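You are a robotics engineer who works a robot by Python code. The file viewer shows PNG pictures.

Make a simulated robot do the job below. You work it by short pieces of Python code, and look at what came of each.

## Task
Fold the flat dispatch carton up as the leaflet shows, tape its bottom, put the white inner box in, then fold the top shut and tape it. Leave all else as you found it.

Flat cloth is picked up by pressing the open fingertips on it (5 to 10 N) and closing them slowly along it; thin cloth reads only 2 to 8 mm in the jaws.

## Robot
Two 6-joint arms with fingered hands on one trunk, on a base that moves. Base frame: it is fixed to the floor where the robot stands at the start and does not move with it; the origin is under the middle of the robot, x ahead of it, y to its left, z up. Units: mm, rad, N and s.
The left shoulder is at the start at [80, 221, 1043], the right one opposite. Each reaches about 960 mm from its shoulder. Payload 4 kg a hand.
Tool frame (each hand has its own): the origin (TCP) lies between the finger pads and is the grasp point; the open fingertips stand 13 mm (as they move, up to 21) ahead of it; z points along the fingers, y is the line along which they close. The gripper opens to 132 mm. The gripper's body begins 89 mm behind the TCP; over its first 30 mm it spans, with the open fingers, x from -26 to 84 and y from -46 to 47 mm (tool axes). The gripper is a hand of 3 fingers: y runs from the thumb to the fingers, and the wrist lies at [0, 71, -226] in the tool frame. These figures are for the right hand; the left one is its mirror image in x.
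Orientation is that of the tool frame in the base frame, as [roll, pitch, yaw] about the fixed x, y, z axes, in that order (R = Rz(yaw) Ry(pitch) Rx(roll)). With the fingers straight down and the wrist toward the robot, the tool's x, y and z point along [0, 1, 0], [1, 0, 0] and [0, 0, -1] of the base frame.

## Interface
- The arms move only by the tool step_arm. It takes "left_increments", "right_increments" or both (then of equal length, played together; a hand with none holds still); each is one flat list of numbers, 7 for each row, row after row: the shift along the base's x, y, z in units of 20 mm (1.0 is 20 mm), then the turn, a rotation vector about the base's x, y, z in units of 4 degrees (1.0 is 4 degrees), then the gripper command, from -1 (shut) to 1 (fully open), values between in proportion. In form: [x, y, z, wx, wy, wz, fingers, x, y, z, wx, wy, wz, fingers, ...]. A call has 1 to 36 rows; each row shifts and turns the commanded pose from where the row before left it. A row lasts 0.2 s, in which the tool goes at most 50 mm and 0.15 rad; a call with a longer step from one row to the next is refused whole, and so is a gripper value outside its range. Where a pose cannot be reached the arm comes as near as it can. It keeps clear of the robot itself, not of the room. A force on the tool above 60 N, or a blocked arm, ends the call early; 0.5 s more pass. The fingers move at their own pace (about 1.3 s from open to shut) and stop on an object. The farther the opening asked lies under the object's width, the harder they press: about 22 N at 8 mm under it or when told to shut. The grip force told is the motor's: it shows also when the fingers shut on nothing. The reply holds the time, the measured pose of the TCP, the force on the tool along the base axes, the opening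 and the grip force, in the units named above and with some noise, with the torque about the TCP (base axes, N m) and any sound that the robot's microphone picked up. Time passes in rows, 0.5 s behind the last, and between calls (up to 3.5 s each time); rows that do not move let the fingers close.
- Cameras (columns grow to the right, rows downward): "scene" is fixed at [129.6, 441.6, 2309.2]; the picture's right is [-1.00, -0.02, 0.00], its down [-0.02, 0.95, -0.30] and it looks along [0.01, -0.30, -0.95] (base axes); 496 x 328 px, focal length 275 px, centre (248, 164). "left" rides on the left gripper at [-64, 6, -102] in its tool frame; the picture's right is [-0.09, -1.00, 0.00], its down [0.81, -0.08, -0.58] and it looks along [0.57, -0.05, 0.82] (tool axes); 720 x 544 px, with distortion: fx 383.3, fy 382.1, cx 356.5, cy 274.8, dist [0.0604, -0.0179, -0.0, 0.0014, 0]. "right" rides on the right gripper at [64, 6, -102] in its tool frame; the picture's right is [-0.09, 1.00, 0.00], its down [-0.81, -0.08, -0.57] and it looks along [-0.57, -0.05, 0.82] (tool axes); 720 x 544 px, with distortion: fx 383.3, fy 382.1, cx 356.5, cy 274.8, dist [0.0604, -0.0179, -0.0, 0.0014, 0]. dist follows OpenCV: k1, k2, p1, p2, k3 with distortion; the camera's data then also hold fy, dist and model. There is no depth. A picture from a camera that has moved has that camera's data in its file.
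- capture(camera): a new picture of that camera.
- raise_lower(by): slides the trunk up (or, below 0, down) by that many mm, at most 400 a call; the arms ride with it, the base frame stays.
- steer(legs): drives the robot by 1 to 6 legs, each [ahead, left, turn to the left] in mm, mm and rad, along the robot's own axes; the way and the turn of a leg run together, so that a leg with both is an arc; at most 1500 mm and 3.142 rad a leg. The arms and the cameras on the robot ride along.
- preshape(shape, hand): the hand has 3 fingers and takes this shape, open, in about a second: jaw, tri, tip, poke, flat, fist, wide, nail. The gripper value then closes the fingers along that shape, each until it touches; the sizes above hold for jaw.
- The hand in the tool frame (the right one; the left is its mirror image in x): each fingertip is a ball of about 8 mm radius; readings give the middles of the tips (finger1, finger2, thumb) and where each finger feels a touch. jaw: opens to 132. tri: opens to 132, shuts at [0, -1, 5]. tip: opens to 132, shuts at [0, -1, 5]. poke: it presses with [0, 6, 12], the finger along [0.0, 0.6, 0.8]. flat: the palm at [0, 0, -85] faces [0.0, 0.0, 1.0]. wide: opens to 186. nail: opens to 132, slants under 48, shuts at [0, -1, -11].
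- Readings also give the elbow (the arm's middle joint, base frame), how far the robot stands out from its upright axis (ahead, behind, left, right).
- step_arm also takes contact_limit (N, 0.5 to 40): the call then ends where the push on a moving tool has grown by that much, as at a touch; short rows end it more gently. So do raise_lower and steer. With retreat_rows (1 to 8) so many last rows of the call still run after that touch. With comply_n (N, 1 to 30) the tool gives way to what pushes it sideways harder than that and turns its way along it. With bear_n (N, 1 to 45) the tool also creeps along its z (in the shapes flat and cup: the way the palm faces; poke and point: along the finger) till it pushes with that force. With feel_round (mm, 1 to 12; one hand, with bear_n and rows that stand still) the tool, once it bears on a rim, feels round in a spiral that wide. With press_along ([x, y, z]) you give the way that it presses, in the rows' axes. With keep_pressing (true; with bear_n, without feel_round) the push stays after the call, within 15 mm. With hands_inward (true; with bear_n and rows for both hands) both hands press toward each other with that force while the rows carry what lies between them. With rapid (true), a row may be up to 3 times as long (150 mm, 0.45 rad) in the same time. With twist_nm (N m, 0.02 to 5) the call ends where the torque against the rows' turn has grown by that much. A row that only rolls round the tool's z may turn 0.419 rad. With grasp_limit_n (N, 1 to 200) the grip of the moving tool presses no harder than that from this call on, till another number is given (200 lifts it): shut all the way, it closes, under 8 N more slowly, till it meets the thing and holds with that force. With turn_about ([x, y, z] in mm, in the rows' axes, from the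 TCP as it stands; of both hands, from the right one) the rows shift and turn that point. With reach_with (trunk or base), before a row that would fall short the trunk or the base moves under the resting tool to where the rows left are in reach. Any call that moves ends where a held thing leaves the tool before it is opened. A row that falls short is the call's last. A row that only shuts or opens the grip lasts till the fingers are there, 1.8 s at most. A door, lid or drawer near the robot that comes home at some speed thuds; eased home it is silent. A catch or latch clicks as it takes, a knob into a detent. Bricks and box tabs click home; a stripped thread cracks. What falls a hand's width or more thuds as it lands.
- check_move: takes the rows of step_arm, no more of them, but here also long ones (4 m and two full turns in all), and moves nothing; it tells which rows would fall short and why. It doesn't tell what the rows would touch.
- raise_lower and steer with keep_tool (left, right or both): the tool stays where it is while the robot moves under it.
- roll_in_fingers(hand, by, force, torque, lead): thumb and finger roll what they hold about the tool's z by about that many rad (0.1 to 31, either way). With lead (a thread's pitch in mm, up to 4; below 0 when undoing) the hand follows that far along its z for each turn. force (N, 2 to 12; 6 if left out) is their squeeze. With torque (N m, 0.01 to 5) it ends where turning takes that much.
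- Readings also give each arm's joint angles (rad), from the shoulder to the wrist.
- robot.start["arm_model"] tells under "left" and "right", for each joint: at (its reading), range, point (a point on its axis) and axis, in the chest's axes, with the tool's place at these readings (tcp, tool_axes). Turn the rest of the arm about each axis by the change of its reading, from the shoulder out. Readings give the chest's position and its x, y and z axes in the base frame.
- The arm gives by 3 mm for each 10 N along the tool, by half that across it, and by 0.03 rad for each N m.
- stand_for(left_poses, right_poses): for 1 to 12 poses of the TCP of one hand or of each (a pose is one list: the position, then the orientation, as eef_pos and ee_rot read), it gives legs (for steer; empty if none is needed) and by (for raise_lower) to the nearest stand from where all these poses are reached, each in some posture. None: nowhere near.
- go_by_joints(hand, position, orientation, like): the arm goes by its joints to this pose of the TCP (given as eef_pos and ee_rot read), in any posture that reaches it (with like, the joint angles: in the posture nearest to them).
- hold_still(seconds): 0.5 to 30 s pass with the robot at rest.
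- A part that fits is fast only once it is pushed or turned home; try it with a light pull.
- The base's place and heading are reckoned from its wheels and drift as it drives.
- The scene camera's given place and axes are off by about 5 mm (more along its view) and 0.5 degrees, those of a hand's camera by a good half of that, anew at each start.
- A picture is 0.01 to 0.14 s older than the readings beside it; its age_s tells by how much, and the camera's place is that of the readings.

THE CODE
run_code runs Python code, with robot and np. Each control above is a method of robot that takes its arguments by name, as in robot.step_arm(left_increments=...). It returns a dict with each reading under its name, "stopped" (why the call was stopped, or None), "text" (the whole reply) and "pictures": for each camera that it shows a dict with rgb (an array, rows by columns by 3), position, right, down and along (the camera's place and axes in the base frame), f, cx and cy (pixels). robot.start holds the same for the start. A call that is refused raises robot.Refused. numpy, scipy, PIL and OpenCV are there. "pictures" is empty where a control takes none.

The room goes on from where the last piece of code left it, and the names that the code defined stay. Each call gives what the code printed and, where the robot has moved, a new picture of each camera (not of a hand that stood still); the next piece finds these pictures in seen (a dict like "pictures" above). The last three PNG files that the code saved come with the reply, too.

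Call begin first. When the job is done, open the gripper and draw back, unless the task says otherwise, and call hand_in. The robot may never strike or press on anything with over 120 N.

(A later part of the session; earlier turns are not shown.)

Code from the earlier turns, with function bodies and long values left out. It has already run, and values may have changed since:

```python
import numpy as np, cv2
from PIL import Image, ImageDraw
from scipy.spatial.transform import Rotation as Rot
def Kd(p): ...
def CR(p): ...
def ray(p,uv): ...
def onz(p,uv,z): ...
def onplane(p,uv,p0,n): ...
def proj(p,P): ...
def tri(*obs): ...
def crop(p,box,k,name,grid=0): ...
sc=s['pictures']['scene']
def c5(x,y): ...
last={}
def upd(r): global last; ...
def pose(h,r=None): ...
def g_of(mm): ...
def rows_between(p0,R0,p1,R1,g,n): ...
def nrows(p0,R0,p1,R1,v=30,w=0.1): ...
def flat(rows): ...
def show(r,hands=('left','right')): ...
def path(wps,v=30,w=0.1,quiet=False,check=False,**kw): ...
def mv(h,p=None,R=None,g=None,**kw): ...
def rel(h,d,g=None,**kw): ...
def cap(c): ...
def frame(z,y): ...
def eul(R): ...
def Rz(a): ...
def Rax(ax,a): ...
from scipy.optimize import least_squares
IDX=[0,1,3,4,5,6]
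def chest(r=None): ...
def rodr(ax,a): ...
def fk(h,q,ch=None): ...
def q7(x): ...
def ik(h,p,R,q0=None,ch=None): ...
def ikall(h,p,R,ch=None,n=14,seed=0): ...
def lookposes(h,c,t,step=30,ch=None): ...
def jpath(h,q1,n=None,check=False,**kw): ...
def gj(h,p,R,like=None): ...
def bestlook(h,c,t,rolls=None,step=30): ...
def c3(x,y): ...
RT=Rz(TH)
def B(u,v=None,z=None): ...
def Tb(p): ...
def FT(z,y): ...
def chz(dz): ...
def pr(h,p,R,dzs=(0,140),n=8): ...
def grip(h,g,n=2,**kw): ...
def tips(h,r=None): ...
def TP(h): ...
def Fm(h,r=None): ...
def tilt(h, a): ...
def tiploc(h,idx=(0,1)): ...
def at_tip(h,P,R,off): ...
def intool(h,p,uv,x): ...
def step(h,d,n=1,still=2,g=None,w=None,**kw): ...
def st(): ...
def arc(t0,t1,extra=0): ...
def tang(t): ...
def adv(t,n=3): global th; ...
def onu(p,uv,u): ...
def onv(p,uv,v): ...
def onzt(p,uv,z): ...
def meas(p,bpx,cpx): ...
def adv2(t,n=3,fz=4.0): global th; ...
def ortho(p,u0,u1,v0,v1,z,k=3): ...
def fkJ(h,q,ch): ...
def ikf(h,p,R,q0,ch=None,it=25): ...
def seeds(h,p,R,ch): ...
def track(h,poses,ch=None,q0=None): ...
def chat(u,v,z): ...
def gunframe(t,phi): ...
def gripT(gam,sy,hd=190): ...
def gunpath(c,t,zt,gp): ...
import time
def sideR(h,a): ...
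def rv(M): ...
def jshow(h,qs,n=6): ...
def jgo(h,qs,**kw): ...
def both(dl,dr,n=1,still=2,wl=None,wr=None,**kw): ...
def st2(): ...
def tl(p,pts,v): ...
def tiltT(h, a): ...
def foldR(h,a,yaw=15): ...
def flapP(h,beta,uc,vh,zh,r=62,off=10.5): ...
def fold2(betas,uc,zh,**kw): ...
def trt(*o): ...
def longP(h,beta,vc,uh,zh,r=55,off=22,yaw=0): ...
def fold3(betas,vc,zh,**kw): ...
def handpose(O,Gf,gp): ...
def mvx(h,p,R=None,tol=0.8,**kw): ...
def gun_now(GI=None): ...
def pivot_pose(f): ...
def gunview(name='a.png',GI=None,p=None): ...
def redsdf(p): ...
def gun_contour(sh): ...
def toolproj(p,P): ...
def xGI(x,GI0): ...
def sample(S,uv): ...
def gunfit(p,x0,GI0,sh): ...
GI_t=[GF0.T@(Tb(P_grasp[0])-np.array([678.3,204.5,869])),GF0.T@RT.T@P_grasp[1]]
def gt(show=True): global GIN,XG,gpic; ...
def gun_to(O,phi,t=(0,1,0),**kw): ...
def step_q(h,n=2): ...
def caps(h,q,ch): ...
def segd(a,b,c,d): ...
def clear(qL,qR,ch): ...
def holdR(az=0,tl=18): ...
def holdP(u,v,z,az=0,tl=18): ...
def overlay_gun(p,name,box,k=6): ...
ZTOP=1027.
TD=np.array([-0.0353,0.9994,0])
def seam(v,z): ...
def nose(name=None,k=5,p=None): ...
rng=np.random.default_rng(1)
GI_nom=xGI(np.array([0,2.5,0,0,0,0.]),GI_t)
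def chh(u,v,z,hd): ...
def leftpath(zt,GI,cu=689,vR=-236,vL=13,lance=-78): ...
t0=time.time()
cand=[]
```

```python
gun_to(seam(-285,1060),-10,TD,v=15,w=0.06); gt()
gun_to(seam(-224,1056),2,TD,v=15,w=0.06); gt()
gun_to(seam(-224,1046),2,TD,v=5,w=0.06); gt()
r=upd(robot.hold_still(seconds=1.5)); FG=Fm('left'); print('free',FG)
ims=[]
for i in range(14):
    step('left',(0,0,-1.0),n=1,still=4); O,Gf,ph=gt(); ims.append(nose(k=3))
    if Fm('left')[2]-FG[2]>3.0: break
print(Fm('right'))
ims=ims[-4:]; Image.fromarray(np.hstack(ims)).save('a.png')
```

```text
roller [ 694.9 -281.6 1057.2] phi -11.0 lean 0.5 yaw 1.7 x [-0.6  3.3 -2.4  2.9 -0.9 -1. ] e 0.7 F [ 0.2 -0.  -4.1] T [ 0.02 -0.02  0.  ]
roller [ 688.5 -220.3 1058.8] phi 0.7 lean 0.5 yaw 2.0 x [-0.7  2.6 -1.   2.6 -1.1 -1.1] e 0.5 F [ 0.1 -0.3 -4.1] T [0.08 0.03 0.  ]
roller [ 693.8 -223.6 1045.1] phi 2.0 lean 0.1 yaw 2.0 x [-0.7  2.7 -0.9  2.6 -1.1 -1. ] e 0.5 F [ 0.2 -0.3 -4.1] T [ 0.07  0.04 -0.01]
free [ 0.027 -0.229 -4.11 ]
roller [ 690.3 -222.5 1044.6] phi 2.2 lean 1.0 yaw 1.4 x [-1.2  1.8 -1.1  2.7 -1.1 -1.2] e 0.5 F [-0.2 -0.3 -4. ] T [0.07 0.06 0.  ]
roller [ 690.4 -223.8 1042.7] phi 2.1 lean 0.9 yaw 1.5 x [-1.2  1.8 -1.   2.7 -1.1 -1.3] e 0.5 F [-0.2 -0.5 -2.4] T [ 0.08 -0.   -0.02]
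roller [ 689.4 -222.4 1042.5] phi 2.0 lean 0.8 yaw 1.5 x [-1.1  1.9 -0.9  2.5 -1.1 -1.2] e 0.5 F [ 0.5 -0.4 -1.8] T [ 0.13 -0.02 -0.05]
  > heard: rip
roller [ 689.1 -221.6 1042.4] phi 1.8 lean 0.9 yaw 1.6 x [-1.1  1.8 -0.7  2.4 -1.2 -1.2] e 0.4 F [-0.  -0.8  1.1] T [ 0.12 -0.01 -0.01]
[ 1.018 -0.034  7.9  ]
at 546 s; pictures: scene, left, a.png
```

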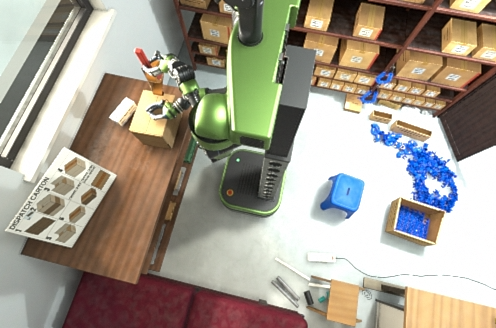

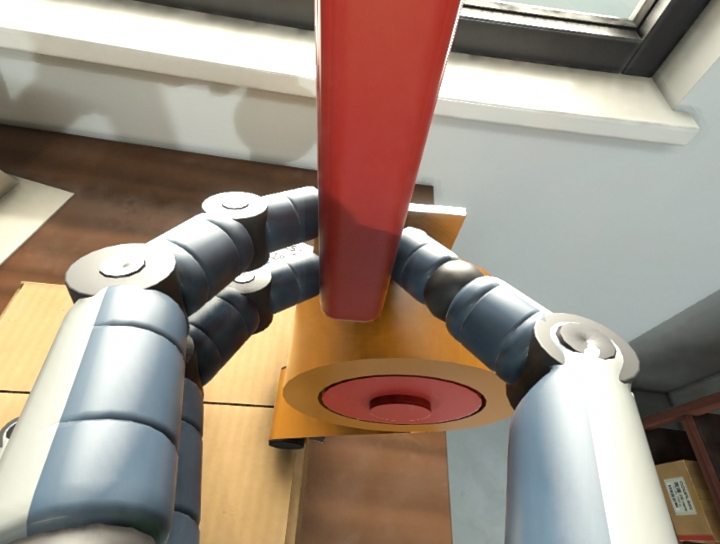

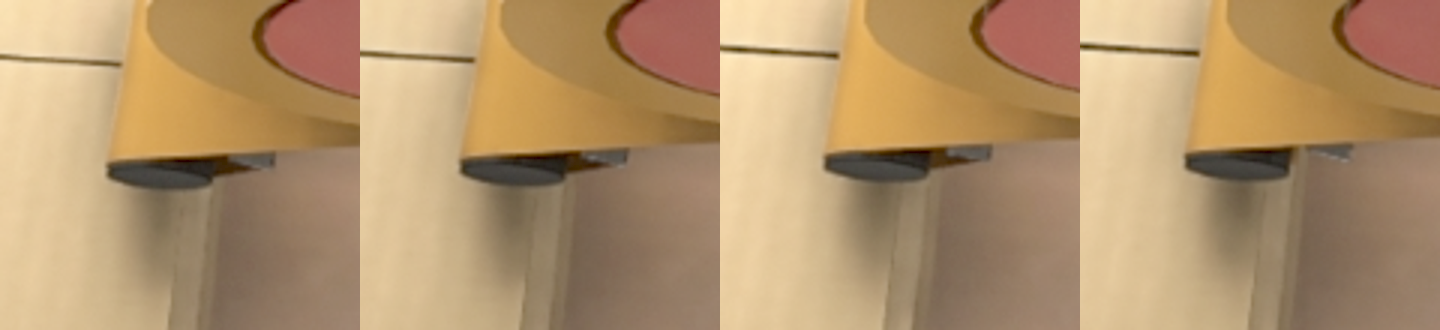

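```python
def roll_step(ds,Nt=6.0,w=0.0,n=2,du=0):
    N=Fm('left')[2]-FG[2]; dz=float(np.clip((N-Nt)*0.25,-1.5,1.5))
    step('left',TD*ds+[du,0,dz],n=n,still=3); return gt()
for i in range(7):
    O,Gf,ph=roll_step(5)
print(Fm('right')); nose('a.png',8)
```

```text
roller [ 689.9 -216.8 1042. ] phi 1.7 lean 1.0 yaw 1.4 x [-1.3  1.7 -0.5  2.3 -1.3 -1.2] e 0.6 F [-0.5 -0.9  2.2] T [ 0.1   0.   -0.01]
  > heard: rip
roller [ 689.3 -210.3 1042.7] phi 1.1 lean 0.8 yaw 1.4 x [-1.3  1.9 -0.   2.2 -1.3 -1.3] e 0.5 F [-0.1 -0.3  2.6] T [ 0.19 -0.03 -0.01]
roller [ 688.6 -205.6 1042.5] phi 1.6 lean 0.8 yaw 1.4 x [-1.3  1.9 -0.5  2.  -1.2 -1. ] e 0.5 F [-0.   0.1 -0.6] T [0.11 0.02 0.05]
roller [ 688.6 -201.8 1041.9] phi 1.5 lean 0.7 yaw 1.3 x [-1.4  2.  -0.4  2.5 -1.3 -1.3] e 0.4 F [ 0.3 -0.3  1.3] T [ 0.12 -0.02 -0.01]
roller [ 689.6 -196.8 1042.6] phi 1.2 lean 0.6 yaw 1.1 x [-1.5  2.2 -0.2  3.  -1.4 -1.4] e 0.5 F [ 0.2 -0.3  0.3] T [ 0.13 -0.    0.03]
  > heard: rip
roller [ 689.1 -191.6 1042.6] phi 1.5 lean 0.6 yaw 1.2 x [-1.5  2.1 -0.4  2.9 -1.4 -1.4] e 0.5 F [ 0.1 -0.7  0.8] T [ 0.09 -0.    0.04]
roller [ 689.  -184.3 1042.7] phi 0.7 lean 0.5 yaw 1.1 x [-1.6  2.2  0.3  2.8 -1.4 -1.3] e 0.5 F [ 0.2 -0.5  2.2] T [ 0.17 -0.03  0.  ]
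[ 0.066 -0.762  8.23 ]
at 554 s; pictures: scene, left, a.png
```

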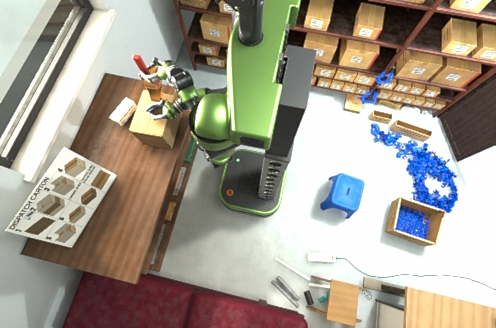

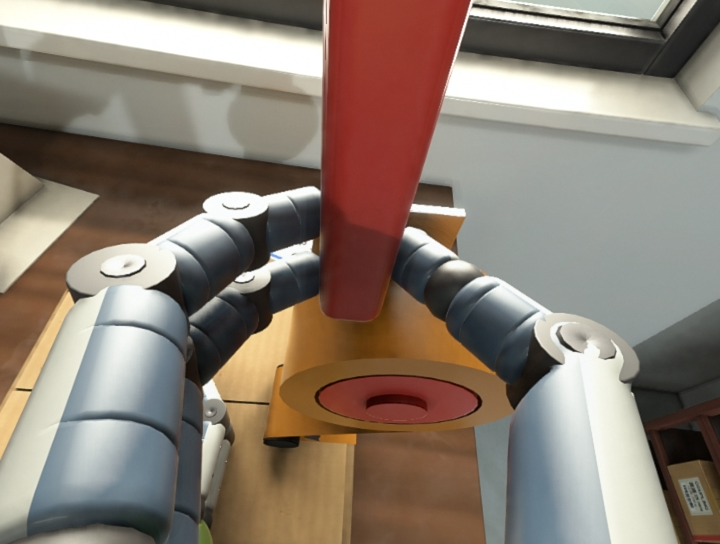

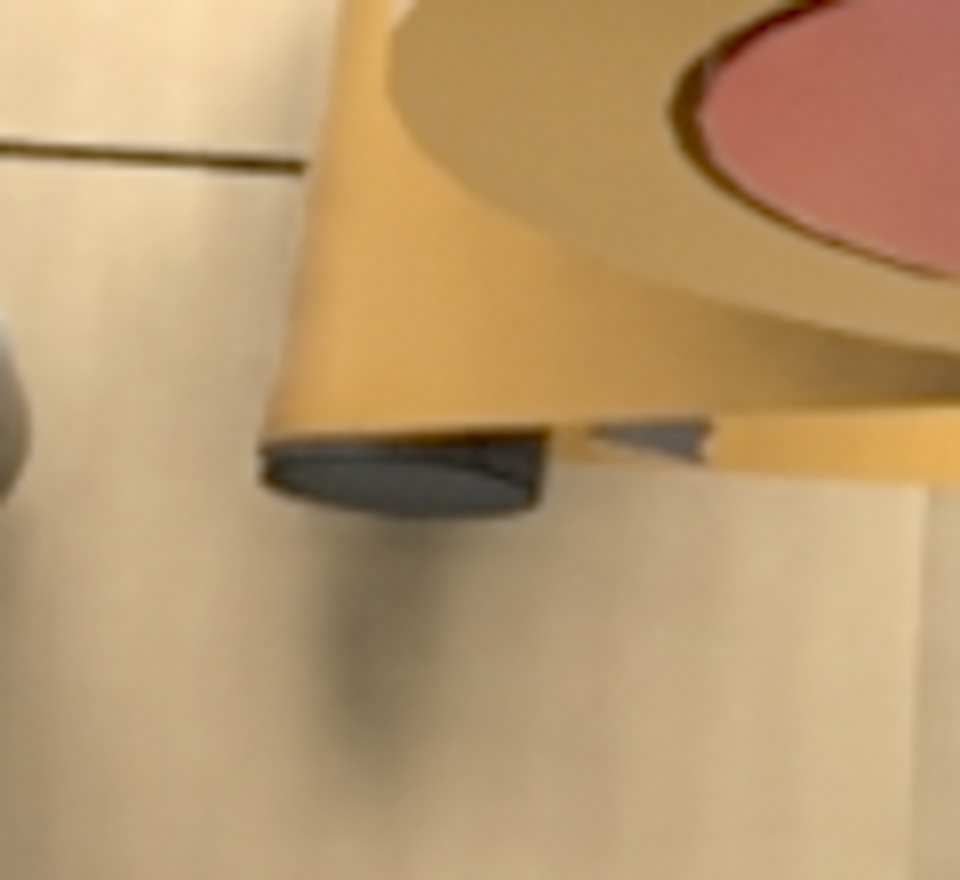

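```python
step('right',(0,0,8),n=4); print(tips('right')[1],Fm('right'),Fm('left'))
step('right',(-72,-10,0),n=5); 
def press(h,Ft,dzmax=20,stp=1.5):
    z0=TP(h)[2]
    while Fm(h)[2]<Ft and z0-TP(h)[2]<dzmax: step(h,(0,0,-stp if Fm(h)[2]<2 else -0.8))
    print(h,tips(h).round(1).tolist(),Fm(h))
press('right',7); gt()
```

```text
[ 698.378 -103.786 1038.019] [-0.096  0.021  0.08 ] [ 0.056 -0.663  2.27 ]
right [[632.7, -112.8, 1058.0], [626.3, -113.6, 1034.0], [626.3, -111.6, 1046.1]] [ 0.384 -0.87   8.87 ]
roller [ 688.5 -184.1 1042.9] phi 0.6 lean 0.5 yaw 1.1 x [-1.5  2.2  0.4  2.6 -1.4 -1.3] e 0.6 F [-0.1 -0.8  2.3] T [0.15 0.   0.02]
at 561 s; pictures: scene, right
```

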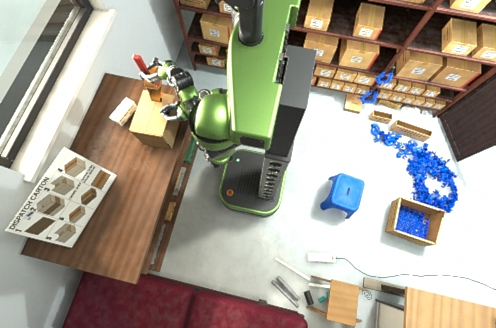

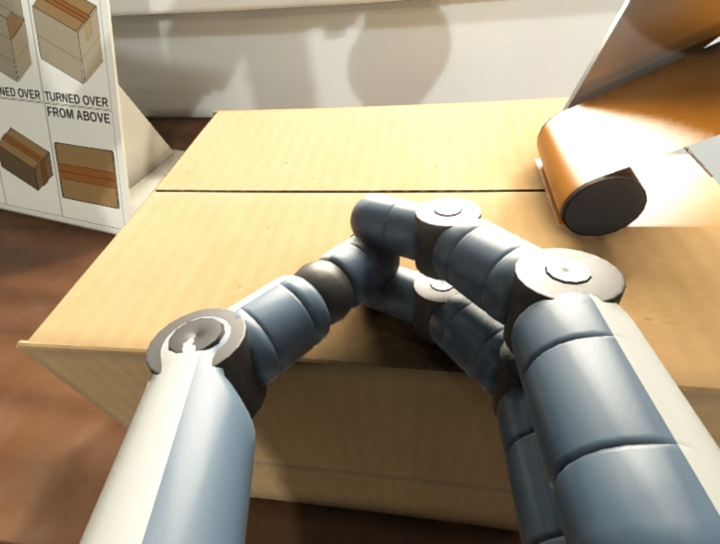

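```python
p=seen['right']
print('seam',onzt(p,(160,190),ZTOP),onzt(p,(540,190),ZTOP),'tape edges',onzt(p,(690,227),ZTOP),onzt(p,(680,154),ZTOP))
O,Gf,ph=gt()
while O[1]<-22:
    du=float(np.clip(0.4*(seam(O[1],0)[0]-O[0]),-1,1))
    O,Gf,ph=roll_step(min(12,-18-O[1]),6.8,n=3,du=du)
    if last['stopped']: break
print(Fm('right'),last['left_joint angles']); Image.fromarray(cap('right')['rgb']).save('a.png')
```

```text
seam [ 682.812   -2.244 1027.   ] [ 687.482 -176.488 1027.   ] tape edges [ 665.194 -221.592 1027.   ] [ 714.389 -235.362 1027.   ]
roller [ 688.5 -184.2 1043. ] phi 0.6 lean 0.5 yaw 1.1 x [-1.5  2.2  0.4  2.5 -1.4 -1.2] e 0.5 F [-0.1 -0.8  2.3] T [0.15 0.   0.02]
  > heard: rip
roller [ 689.7 -172.7 1042.2] phi 0.7 lean 0.6 yaw 1.2 x [-1.5  2.1  0.4  2.5 -1.3 -1.2] e 0.6 F [-0.3 -0.7  1.7] T [ 0.17 -0.03  0.  ]
roller [ 688.3 -159.4 1041.2] phi 0.3 lean 0.6 yaw 1.0 x [-1.6  2.2  0.7  2.8 -1.4 -1.4] e 0.6 F [-0.2 -0.5  1.2] T [0.17 0.01 0.01]
  > heard: rip
roller [ 689.3 -145.7 1041.1] phi 0.2 lean 0.5 yaw 1.1 x [-1.6  2.2  0.9  2.9 -1.4 -1.3] e 0.5 F [-0.1 -0.6  2.2] T [0.2  0.03 0.02]
roller [ 687.3 -134.  1042.3] phi -0.1 lean 0.7 yaw 1.1 x [-1.5  2.1  1.   3.  -1.4 -1.5] e 0.5 F [-0.1 -0.4  3.3] T [0.18 0.01 0.01]
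  > heard: rip
roller [ 688.9 -119.9 1041. ] phi -0.5 lean 0.9 yaw 1.2 x [-1.4  1.9  1.4  3.2 -1.4 -1.6] e 0.6 F [-0.3 -0.6  3.5] T [ 0.2   0.03 -0.03]
  > heard: rip
roller [ 691.  -109.6 1040.1] phi -0.1 lean 0.3 yaw 0.7 x [-1.9  2.5  1.   4.3 -1.8 -1.9] e 0.7 F [-0.3 -0.8  2.2] T [ 0.18  0.01 -0.02]
roller [ 687.6  -96.2 1042.2] phi -0.2 lean 0.4 yaw 1.1 x [-1.5  2.4  1.2  3.1 -1.4 -1.4] e 0.8 F [ 0.1 -0.5  1.8] T [0.15 0.01 0.07]
  > heard: rip
roller [ 685.   -82.  1042.6] phi -0.9 lean 0.6 yaw 1.7 x [-0.9  2.3  1.8  2.7 -1.1 -1.3] e 0.8 F [-0.  -0.4  1.6] T [0.17 0.02 0.02]
roller [ 685.7  -71.4 1041.3] phi -0.6 lean 0.6 yaw 1.8 x [-0.8  2.2  1.6  3.9 -1.3 -1.7] e 0.8 F [ 0.1 -0.5  1.5] T [ 0.16  0.04 -0.03]
  > heard: rip
roller [ 691.   -60.  1039.6] phi -0.3 lean -0.4 yaw 0.9 x [-1.8  3.2  1.1  5.5 -1.6 -1.8] e 1.0 F [-0.  -0.7  0.7] T [ 0.15 -0.01 -0.02]
  > heard: rip
roller [ 699.1  -51.8 1034.2] phi 0.3 lean -3.1 yaw -0.5 x [-3.1  5.7  0.6 10.7 -2.3 -2.3] e 1.9 F [ 0.2 -0.8  3.6] T [ 0.2  -0.02  0.03]
roller [ 705.6  -41.3 1025.2] phi 0.7 lean -5.5 yaw 1.3 x [-1.5  8.2  0.1 21.1 -1.8 -2.7] e 2.3 F [ 0.1 -1.1  1.2] T [ 0.15 -0.03 -0.04]
  > heard: rip
roller [ 721.2  -52.6 1008.7] phi 6.4 lean -8.7 yaw -3.6 x [-7.  11.6 -5.1 38.1 -2.6 -3.6] e 3.0 F [ 0.  -0.6  1.3] T [0.17 0.02 0.  ]
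  > heard: rip
roller [ 680.2   -8.7 1039. ] phi -1.4 lean 0.4 yaw 2.0 x [-0.7  2.3  2.2  5.5 -1.3 -2.1] e 0.7 F [ 0.  -0.9  2.8] T [ 0.17 -0.05 -0.04]
[ 1.017 -1.015  8.66 ] [-0.48, -0.175, 0.0, 2.293, 0.286, -0.84, 1.569]
at 580 s; pictures: scene, left, a.png
```

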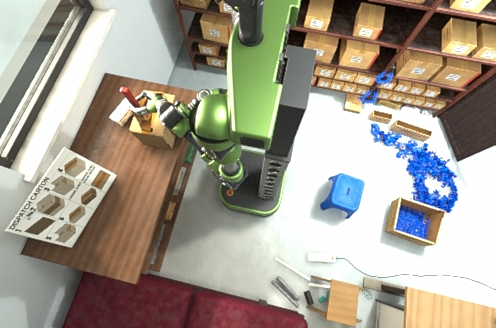

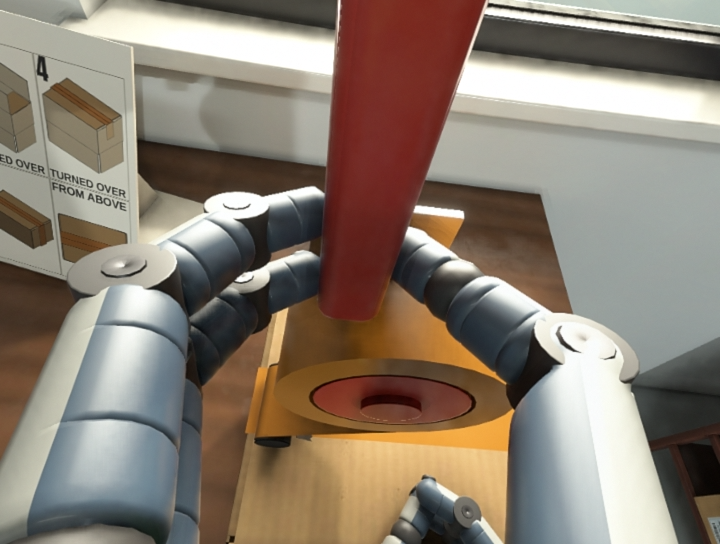

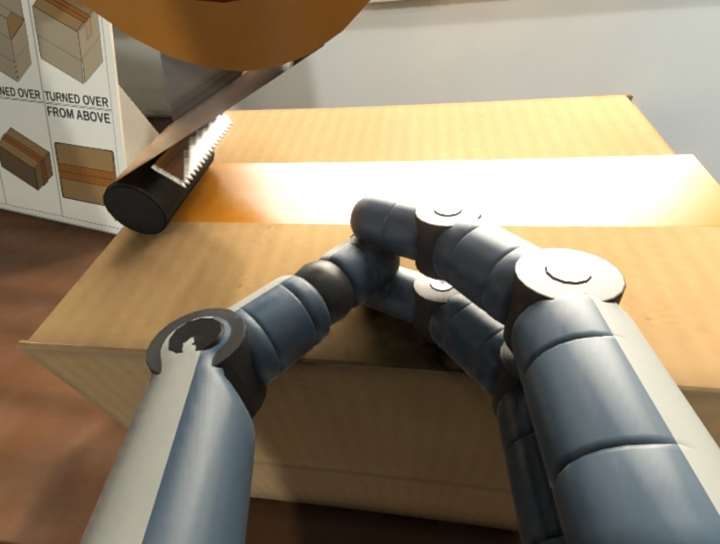

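```python
XG=np.array([-0.8,2.3,2.0,3.2,-1.3,-1.5]); GIN=xGI(XG,GI_t)
def gunfit(p,x0,GI0,sh):
    S,_=redsdf(p); C=gun_contour(sh)
    def f(x):
        GI=xGI(x,GI0); return np.r_[sample(S,toolproj(p,(C-GI[0])@GI[1])),2.0*(x[3:6]-XT)]
    best=None
    for dx in ([0,0,0],[0,0,5],[0,0,-5]):
        o=least_squares(f,np.r_[x0[:3]+dx,XT],loss='soft_l1',f_scale=1.5,x_scale=1.,max_nfev=40)
        if best is None or o.cost<best.cost: best=o
    return best.x,float(np.median(np.abs(best.fun[:-3])))
XT=np.array([3.0,-1.3,-1.4])
O,Gf,ph=gt()
K=[(-5,14,0),(-5,14,30),(-5,14,60),(0,14,85),(23,0,100),(23,-52,103),(23,-52,70),(28,-52,30)]
for cz in (1536,1470,1400,1330):
    ch=(np.array([*chest()[0][:2],cz]),chest()[1])
    P=[handpose(seam(v,ZTOP+z),gunframe(TD,f),GIN) for v,z,f in K]
    m,Qs=track('left',P,ch,q0=last['left_joint angles'])
    mR,QR=track('right',[pose('right')],ch,q0=last['right_joint angles'])
    print(cz,round(m,2),round(mR,2),np.round(Qs[:,IDX],1).tolist()[3:],[round(clear(q,QR[0],ch)) for q in Qs])
```

```text
roller [ 679.7   -7.9 1040.7] phi -1.6 lean 0.4 yaw 2.2 x [-0.5  2.4  2.4  3.9 -1.1 -1.6] e 0.7 F [ 0.  -0.9  2.8] T [ 0.17 -0.05 -0.04]
1536 0.1 0.42 [[0.4, -0.2, 1.5, 2.5, -1.2, 0.7], [0.4, -0.1, 1.1, 2.7, -1.4, 0.8], [0.4, 0.2, 0.5, 2.8, -1.7, 0.7], [0.5, -0.2, 1.5, 2.3, -1.3, 0.7], [0.1, -0.3, 2.1, 1.6, -0.9, 0.8]] [86, 155, 217, 238, 267, 278, 239, 159]
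1470 0.1 0.46 [[0.4, -0.3, 1.7, 2.5, -1.1, 0.9], [0.4, -0.2, 1.4, 2.7, -1.2, 0.9], [0.4, -0.1, 1.1, 2.8, -1.4, 0.8], [0.5, -0.3, 1.7, 2.2, -1.1, 0.8], [0.1, -0.3, 2.2, 1.4, -0.9, 1.0]] [86, 155, 217, 238, 267, 278, 239, 159]
1400 0.05 0.33 [[0.4, -0.3, 2.0, 2.4, -0.9, 1.0], [0.4, -0.3, 1.7, 2.6, -1.0, 1.0], [0.4, -0.2, 1.4, 2.7, -1.2, 0.9], [0.5, -0.3, 1.9, 2.2, -1.0, 1.0], [0.1, -0.2, 2.4, 1.2, -0.9, 1.3]] [86, 155, 217, 238, 267, 278, 239, 159]
1330 -0.03 0.15 [[0.4, -0.3, 2.1, 2.2, -0.8, 1.2], [0.4, -0.3, 1.9, 2.6, -0.9, 1.1], [0.4, -0.3, 1.7, 2.7, -1.0, 1.0], [0.5, -0.2, 2.1, 2.0, -0.9, 1.2], [0.1, -0.1, 2.5, 1.1, -1.0, 1.6]] [86, 155, 217, 238, 267, 278, 239, 159]
at 580 s; pictures: none, as the robot has not moved
```

```python
r=upd(robot.raise_lower(by=-50,keep_tool='both')); step_q('left',3); print(r['stopped'],Fm('right')); O,Gf,ph=gt()
def servo(Ot,Ft,phit=None,gain=0.6,maxd=14,n=None,lat=0.4,show=True):
    """Ot roller target, Ft wanted contact force on the gun (table frame)"""
    O,Gf=gun_now(); ell=TP('left')-O; ell[0]=0; ell/=np.linalg.norm(ell); pp=np.array([0,ell[2],-ell[1]])
    F=Fm('left')-FG; dF=np.array(Ft,float)-F
    d=(np.array(Ot,float)-O); d[0]*=lat
    nn=np.array(Ft,float); 
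    if np.linalg.norm(nn)>0 and F@nn/np.linalg.norm(nn)>0.7:
        nn/=np.linalg.norm(nn); d-=nn*(d@nn); dF=nn*(dF@nn)
    d=d-gain*(ell*(dF@ell)/2.5+pp*(dF@pp)/0.14)
    if np.linalg.norm(d)>maxd: d*=maxd/np.linalg.norm(d)
    Rn=np.eye(3)
    if phit is not None: Rn=gunframe(TD,phit)@Gf.T
    Pn=O+d+Rn@(TP('left')-O); w=Rot.from_matrix(Rn).as_rotvec(degrees=True)
    n=n or max(2,int(max(np.linalg.norm(Pn-TP('left'))/8,np.linalg.norm(w)/3))+1)
    step('left',Pn-TP('left'),n=n,still=4,w=w); return gt(show)
for f in (0,8,18,30,42,54,66,78,88):
    O,Gf,ph=servo(seam(-6,1042),(0,0,2.5),f)
    if last['stopped']: break
print(Fm('right'),last['left_joint angles']); Image.fromarray(cap('right')['rgb']).save('a.png')
```

```text
None [ 0.82  -0.851  8.94 ]
roller [ 680.    -7.9 1040.5] phi -1.6 lean 0.4 yaw 2.0 x [-0.6  2.3  2.4  4.3 -1.1 -1.7] e 0.6 F [-0.3 -0.4  1. ] T [0.13 0.01 0.02]
roller [ 680.6   -6.1 1041. ] phi 0.8 lean 0.4 yaw 1.6 x [-1.1  1.9  1.8  4.  -1.2 -1.6] e 0.6 F [-0.5 -0.5 -0.2] T [0.16 0.03 0.03]
roller [ 681.6   -4.4 1040. ] phi 7.8 lean -0.1 yaw 2.0 x [-1.2  1.6  2.1  4.1 -1.3 -1.7] e 0.6 F [-0.3 -0.1 -0.3] T [0.17 0.07 0.  ]
roller [ 681.9   -7.4 1039.4] phi 18.4 lean -0.5 yaw 1.9 x [-1.2  1.6  1.8  4.3 -1.4 -1.7] e 0.9 F [-0.   0.1 -2.1] T [0.15 0.05 0.02]
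roller [ 685.4   -6.2 1040.5] phi 30.1 lean -1.2 yaw 1.7 x [-1.6  1.8  2.   4.7 -1.3 -1.5] e 0.8 F [-0.2  0.  -3.1] T [0.18 0.05 0.01]
roller [ 685.6   -9.  1038.7] phi 43.1 lean -1.4 yaw 1.8 x [-2.1  1.5  0.8  4.6 -1.2 -1.7] e 0.5 F [-0.1  0.  -2.5] T [0.08 0.03 0.01]
roller [ 684.9   -4.1 1039.6] phi 54.5 lean -1.7 yaw 1.8 x [-2.7  1.5  0.3  4.5 -0.9 -1.8] e 0.7 F [ 0.3  0.4 -2.6] T [ 0.08  0.02 -0.02]
roller [ 683.3   -5.8 1040.2] phi 67.1 lean -1.4 yaw 1.5 x [-2.8  1.4 -0.9  4.5 -0.7 -1.9] e 0.5 F [-0.3 -0.1 -2.2] T [-0.02  0.03 -0.02]
roller [ 682.6   -5.  1040.1] phi 78.6 lean -1.7 yaw 1.7 x [-2.9  1.1 -1.2  4.2 -0.4 -1.8] e 0.8 F [ 0.2 -0.1 -2.2] T [-0.01  0.01  0.  ]
roller [ 684.1   -6.4 1040. ] phi 88.6 lean -1.6 yaw 1.6 x [-3.   0.6 -2.   4.  -0.  -1.8] e 0.9 F [ 0.1 -0.5 -2.1] T [-0.12  0.04  0.02]
[ 0.621 -1.914  9.06 ] [0.4, -0.278, 0.0, 1.684, 2.466, -1.056, 0.819]
at 600 s; pictures: scene, left, a.png
```

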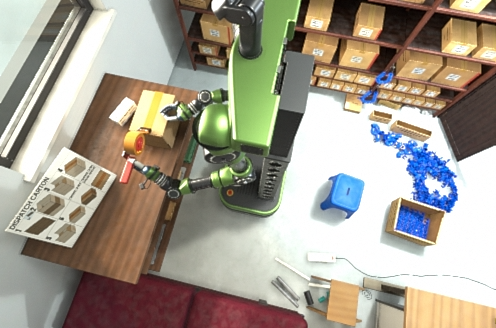

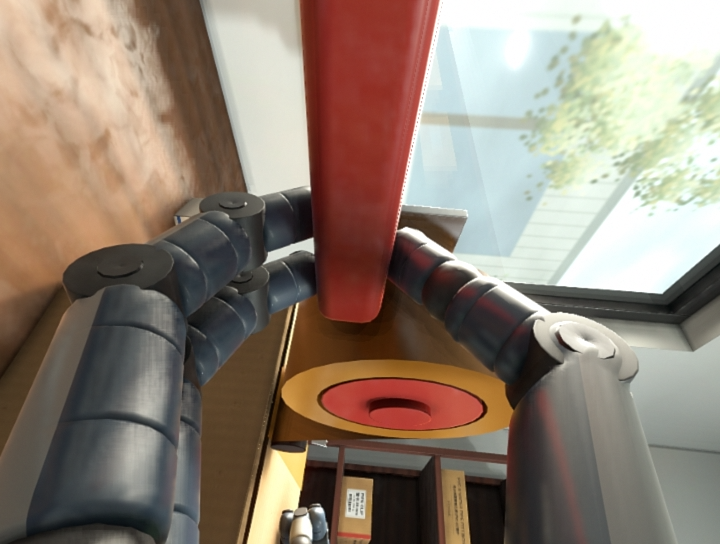

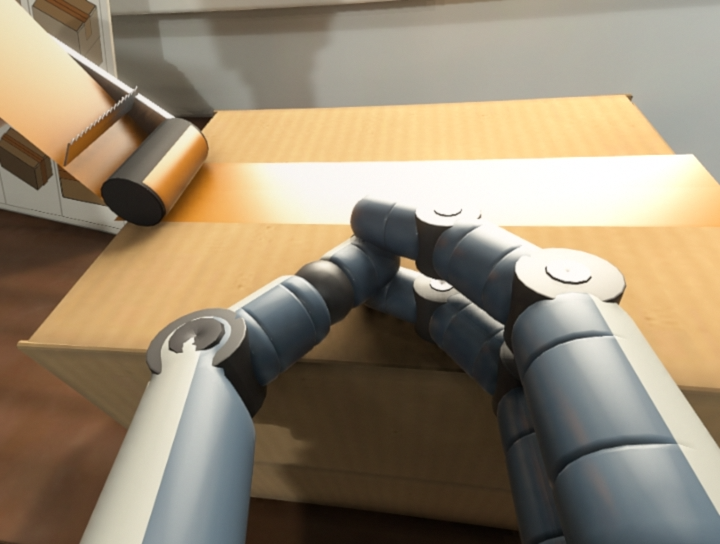

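```python
O,Gf,ph=servo(seam(1,1040),(0,0,2.5),94)
O,Gf,ph=servo(seam(7,1039),(0,0.3,1.8),97)
O,Gf,ph=servo(seam(15,1035),(0,0.8,1.0),99)
O,Gf,ph=servo(seam(22,1028),(0,0.8,0.3),100)
O,Gf,ph=servo(seam(24,1019),(0,1.5,0),101)
O,Gf,ph=servo(seam(23,1015),(0,3,0),101)
print(Fm('right'),last['left_joint angles']); Image.fromarray(cap('right')['rgb']).save('a.png')
```

```text
roller [ 683.     1.4 1040. ] phi 94.8 lean -2.2 yaw 2.2 x [-3.4  0.6 -2.7  4.1  0.  -1.9] e 0.9 F [ 0.   0.1 -2.2] T [-0.07 -0.01  0.01]
roller [ 682.4    8.  1039.4] phi 96.9 lean -1.7 yaw 1.7 x [-3.2  0.3 -2.8  3.5  0.1 -1.9] e 1.0 F [-0.3  0.5 -2.1] T [-0.1   0.03 -0.04]
roller [ 684.1   15.1 1033.9] phi 98.3 lean -1.9 yaw 1.9 x [-2.8  0.6 -2.   3.5 -0.1 -1.9] e 1.0 F [-0.4  1.2 -2.4] T [-0.05 -0.   -0.02]
roller [ 683.5   17.7 1031.4] phi 101.5 lean -2.2 yaw 2.1 x [-2.3  0.2 -3.3  3.5 -0.  -2.1] e 0.9 F [-0.1  1.  -2.3] T [-0.18  0.02 -0.01]
roller [ 683.8   18.6 1031.5] phi 104.5 lean -2.3 yaw 2.2 x [-2.   0.6 -6.3  3.8  0.  -2.3] e 0.9 F [-0.1  2.5 -1.2] T [-0.34  0.04 -0.01]
roller [ 683.    18.6 1029.6] phi 104.8 lean -2.0 yaw 2.1 x [ -2.1   0.8 -10.1   3.9   0.8  -2.4] e 0.7 F [ 0.2  3.  -0.7] T [-0.46 -0.01  0.  ]
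[ 0.048 -2.155  9.34 ] [0.463, -0.182, 0.0, 1.361, 2.597, -1.264, 0.784]
at 608 s; pictures: scene, left, a.png
```

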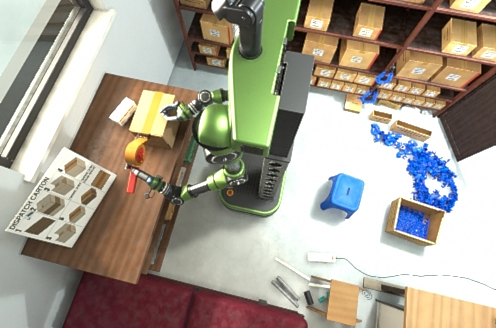

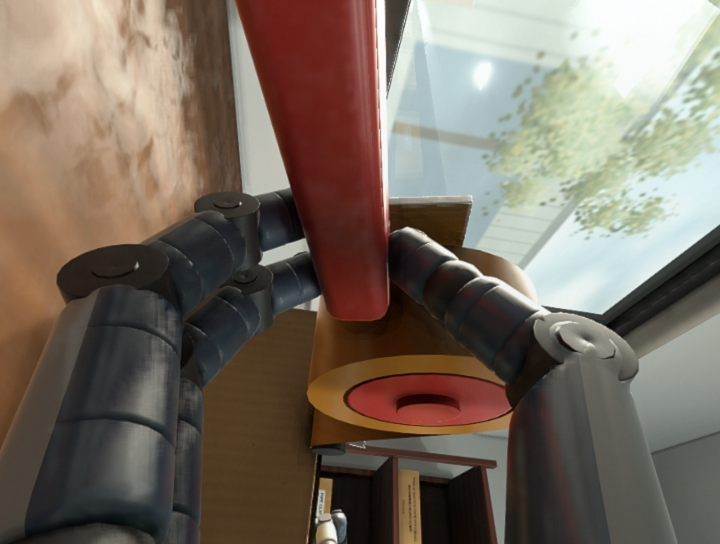

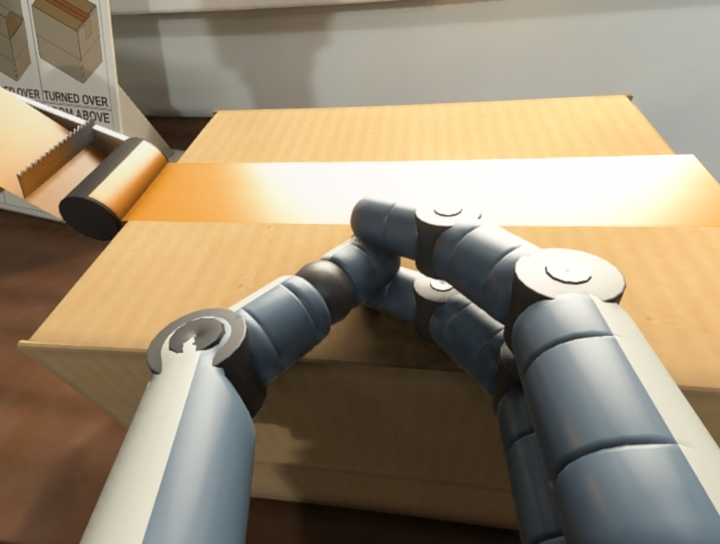

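```python
step('left',(0,2,14),n=4,still=3); gt()
step('left',(0,4,10),n=4,still=3); gt()
step('left',(0,4,0),n=4,still=3); O,Gf,ph=gt()
O,Gf,ph=servo(seam(27,1014),(0,0,0),100)
O,Gf,ph=servo(seam(26,1012),(0,0,0),100)
print(Fm('right'),last['left_joint angles']); Image.fromarray(cap('right')['rgb']).save('a.png')
```

```text
roller [ 680.5   20.7 1030. ] phi 100.3 lean -2.1 yaw 2.0 x [-0.9  0.7 -6.   3.4 -0.2 -2.2] e 0.9 F [ 0.1  2.5 -1.8] T [-0.17  0.05 -0.01]
roller [691.9  31.7 993.2] phi 85.8 lean -7.0 yaw 7.4 x [ 3.2  6.2  7.2  2.5 -1.4  1. ] e 0.7 F [ 0.   0.4 -4.1] T [0.29 0.03 0.  ]
roller [688.6  36.1 992.9] phi 85.8 lean -5.7 yaw 6.1 x [ 3.1  5.1  7.3  1.5 -1.3  0.5] e 0.5 F [-0.1 -0.1 -4.2] T [0.32 0.07 0.  ]
roller [ 683.6   30.6 1009.7] phi 101.2 lean -0.2 yaw 0.5 x [ 2.3  3.4  7.   3.  -1.4 -0.5] e 0.6 F [ 0.1  0.3 -4.1] T [0.32 0.02 0.  ]
roller [ 683.6   24.6 1013.9] phi 100.7 lean -1.6 yaw 2.1 x [-0.   2.9  6.2  3.1 -0.5 -0.7] e 0.6 F [ 0.2  0.  -4. ] T [ 0.27  0.04 -0.01]
[ 0.29  -0.859  9.14 ] [0.431, -0.105, 0.0, 1.171, 2.789, -1.396, 0.834]
at 616 s; pictures: scene, left, a.png
```

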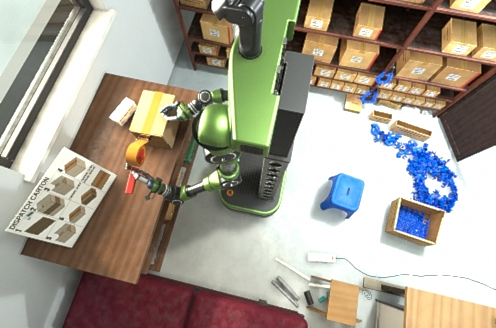

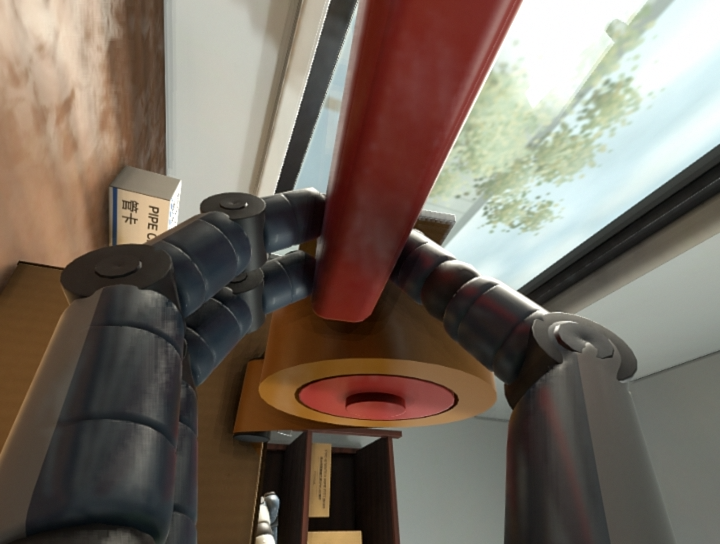

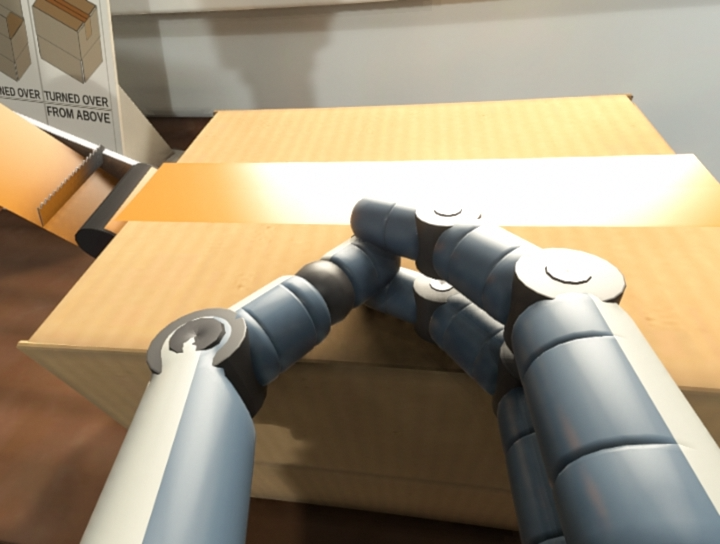

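```python
NW=TD.copy()
for i in range(10):
    step('left',-NW*1.2,still=3); 
    if (Fm('left')-FG)@NW>4.5: break
O,Gf,ph=gt(); print(Fm('right'))
while O[2]>976:
    N=(Fm('left')-FG)@NW
    step('left',NW*float(np.clip((N-6)*0.3,-1.5,1.5))+[0,0,-min(8,O[2]-973)],n=3,still=3); O,Gf,ph=gt()
    if last['stopped'] or abs(Tb(last['left_ft_torque'])[0])>0.45: break
print(Fm('right'),last['left_joint angles']); Image.fromarray(cap('right')['rgb']).save('a.png')
```

```text
> heard: rip
roller [ 682.3   24.2 1014.5] phi 100.5 lean -1.5 yaw 2.0 x [-0.3  2.7  6.4  3.1 -0.6 -0.8] e 0.5 F [ 0.1  5.  -4.5] T [ 0.29  0.01 -0.01]
[ 0.012 -2.275  9.63 ]
roller [ 683.2   22.4 1014.2] phi 103.0 lean -1.0 yaw 2.0 x [-1.6  2.1  4.   3.4 -0.1 -1.2] e 0.7 F [-0.   4.3 -4. ] T [ 0.14  0.04 -0.01]
roller [ 680.8   23.9 1010.1] phi 104.3 lean -0.1 yaw 1.4 x [-2.3  1.4  2.7  3.1  0.2 -1.2] e 0.7 F [-0.1  6.1 -3.8] T [0.09 0.03 0.02]
  > heard: rip
roller [ 677.8   23.2 1003.7] phi 105.0 lean 1.0 yaw 0.7 x [-3.2  0.5  2.1  3.2  0.3 -1.7] e 0.8 F [-0.3  5.7 -3.5] T [ 0.07 -0.01  0.03]
roller [679.2  22.6 995.1] phi 104.6 lean 0.6 yaw 1.0 x [-3.2  0.7  2.4  3.5  0.2 -1.5] e 0.7 F [ 0.   4.7 -3.6] T [ 0.11 -0.01  0.04]
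roller [680.5  22.3 988.4] phi 104.8 lean 0.7 yaw 0.9 x [-3.2  0.7  2.3  3.3  0.2 -1.6] e 0.6 F [-0.1  5.5 -3.8] T [0.07 0.   0.01]
  > heard: rip
roller [678.9  22.8 977.5] phi 104.3 lean 0.6 yaw 0.9 x [-2.9  0.7  2.8  3.2  0.  -1.4] e 0.8 F [ 0.   5.  -3.8] T [0.1  0.01 0.01]
roller [678.4  22.8 978.3] phi 105.3 lean 0.8 yaw 0.9 x [-3.   0.5  1.9  3.1  0.1 -1.6] e 0.8 F [-0.3  6.  -3.8] T [ 0.03 -0.    0.01]
roller [678.4  22.3 969.1] phi 104.5 lean 0.9 yaw 0.6 x [-2.8  0.4  2.5  3.   0.1 -1.5] e 0.7 F [-0.1  4.8 -3.7] T [ 0.02 -0.02  0.01]
[-0.073 -2.558  9.39 ] [0.417, 0.04, 0.0, 0.787, 2.81, -1.618, 0.742]
at 629 s; pictures: scene, left, a.png
```

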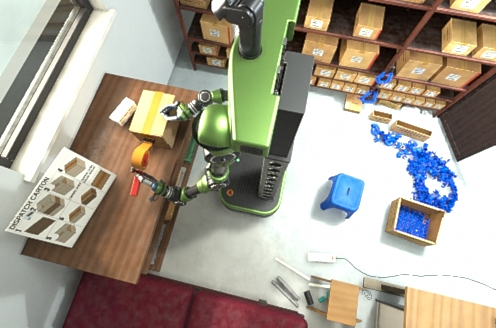

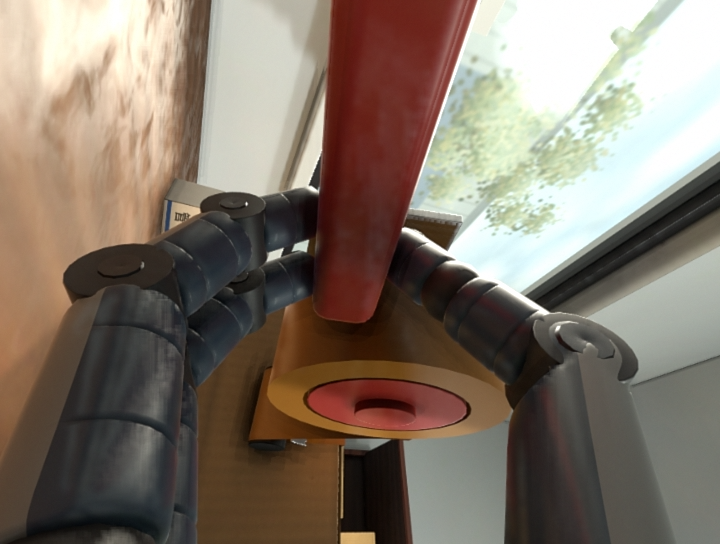

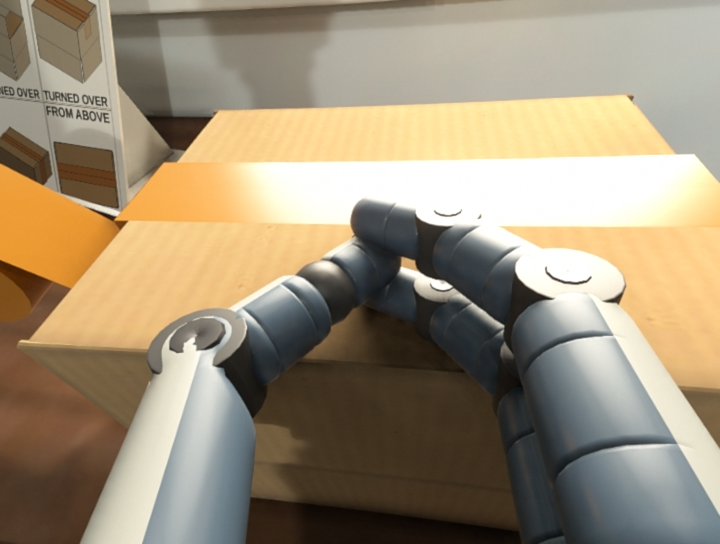

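```python
step('left',(0,0.5,10),n=4,still=3); gt()
step('left',(0,1.5,0),still=3); O,Gf,ph=gt()
ZC=972.
for f in (96,86,76,66,58,52):
    O,Gf,ph=servo(seam(23,ZC),(0,1.2,0),f)
    if last['stopped']: break
print(Fm('right'),last['left_joint angles']); nose('b.png',7); Image.fromarray(cap('right')['rgb']).save('a.png')
```

```text
roller [678.4  23.  970.2] phi 102.0 lean 0.3 yaw 0.8 x [-2.2  0.9  4.9  3.  -0.5 -1.3] e 0.6 F [-0.3  5.4 -4. ] T [0.23 0.03 0.02]
roller [678.5  23.  970.2] phi 102.0 lean 0.3 yaw 0.8 x [-2.1  1.   4.9  3.  -0.5 -1.3] e 0.6 F [-0.1  5.  -4. ] T [0.26 0.02 0.02]
roller [681.8  25.2 962.5] phi 93.2 lean -3.3 yaw 3.1 x [ 1.6  2.8  7.6  2.1 -1.2 -0. ] e 0.4 F [-0.2  1.2 -4.1] T [ 0.26  0.   -0.03]
roller [686.4  24.7 970.9] phi 85.8 lean -2.8 yaw 2.9 x [ 1.9  3.3  8.   1.9 -1.1  0.4] e 0.5 F [ 0.2  0.3 -4. ] T [ 0.3   0.03 -0.01]
roller [683.   26.5 971.3] phi 75.1 lean -2.0 yaw 2.0 x [ 1.8  3.6  8.6  1.4 -0.9  0.6] e 0.4 F [-0.1  0.2 -4.2] T [ 0.35  0.03 -0.02]
roller [683.9  27.  970.1] phi 64.6 lean -2.6 yaw 2.6 x [ 1.4  4.  10.   0.   0.1  1.6] e 0.7 F [-0.   1.1 -4.1] T [0.43 0.02 0.04]
roller [685.1  29.6 971.9] phi 58.0 lean -2.5 yaw 2.7 x [ 1.5  4.8 10.1 -2.4  1.   3. ] e 0.9 F [-0.2  1.2 -3.9] T [0.47 0.04 0.  ]
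roller [687.5  25.7 971.8] phi 52.7 lean -2.1 yaw 2.5 x [ 1.4  5.5  9.4 -0.3  0.8  3. ] e 1.2 F [-0.   1.2 -4.5] T [0.4  0.02 0.  ]
[ 0.603 -0.937  9.3  ] [0.394, -0.262, 0.0, 1.859, 2.068, -1.105, 0.848]
at 641 s; pictures: scene, left, b.png, a.png
```

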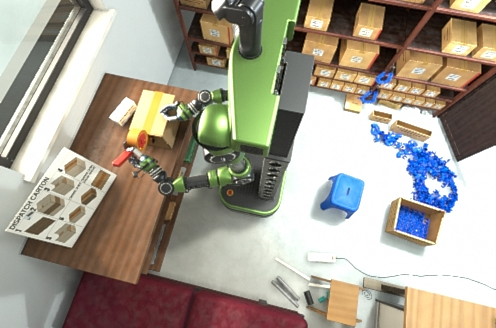

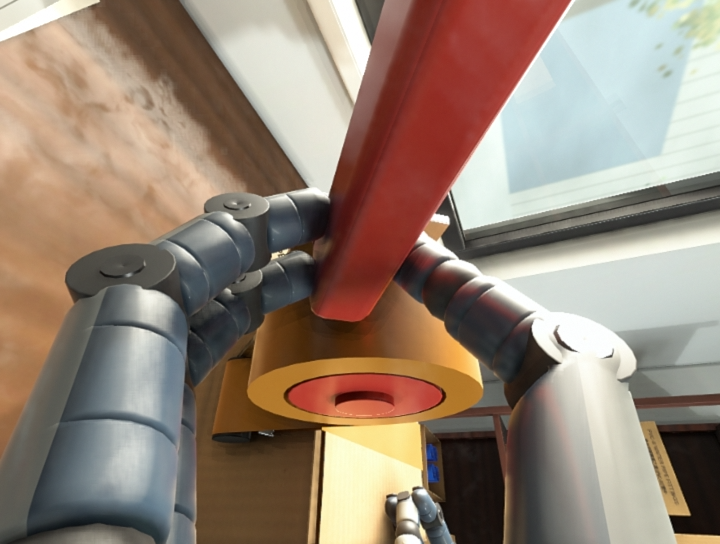

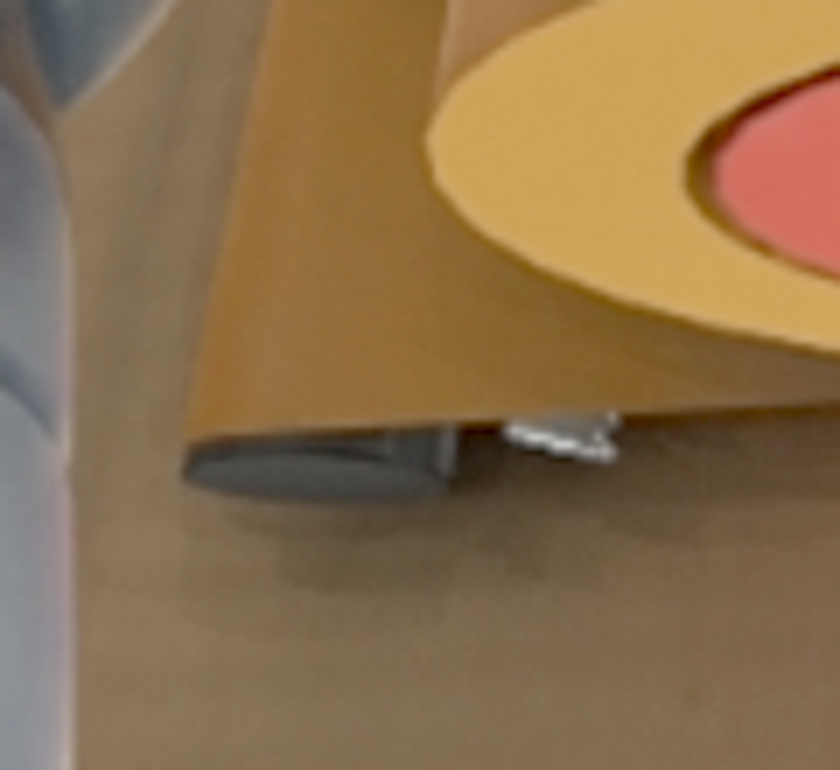

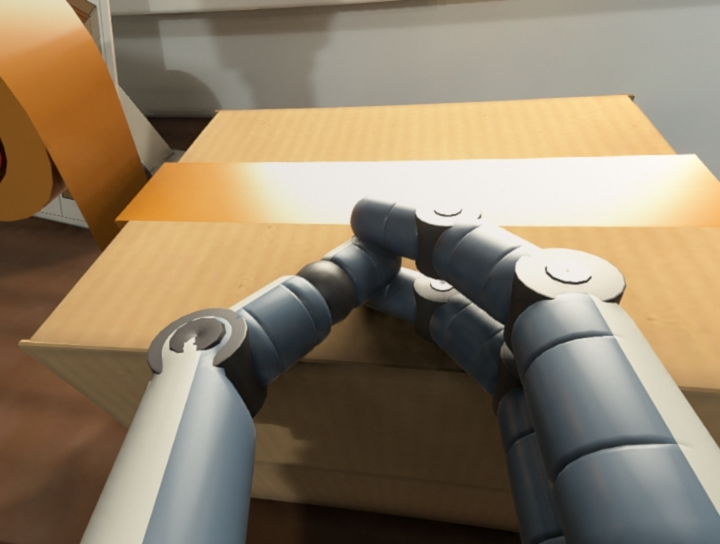

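```python
ims=[]
for f in (47,42,37,32):
    O,Gf,ph=servo(seam(23,ZC),(0,1.0,0),f); ims.append(nose(k=5))
    if last['stopped'] or 'heard' in last['text']: break
print(Fm('right')); Image.fromarray(np.hstack(ims[-2:])).save('b.png')
```

```text
roller [681.8  28.1 971.6] phi 47.0 lean 0.3 yaw -0.1 x [ 0.4  3.5  9.3 -0.1  0.6  1.8] e 0.5 F [ 0.   1.  -4.4] T [0.42 0.03 0.04]
roller [679.6  28.  971.2] phi 42.2 lean -1.0 yaw 1.9 x [ 0.4  3.7  9.3 -0.4  0.6  1.8] e 0.6 F [-0.   0.8 -4.1] T [0.36 0.02 0.01]
roller [681.8  28.  972.4] phi 36.8 lean -2.1 yaw 2.8 x [0.6 4.2 9.1 0.4 0.7 2.2] e 0.5 F [-0.3  1.3 -3.7] T [0.35 0.07 0.04]
roller [683.   33.5 973.6] phi 31.7 lean -1.0 yaw 1.8 x [ 0.5  3.9  9.4 -1.1  1.   2.8] e 0.6 F [-1.6  5.8  2. ] T [0.4 0.  0. ]
[ 1.686 -1.683  8.75 ]
at 647 s; pictures: scene, left, b.png
```

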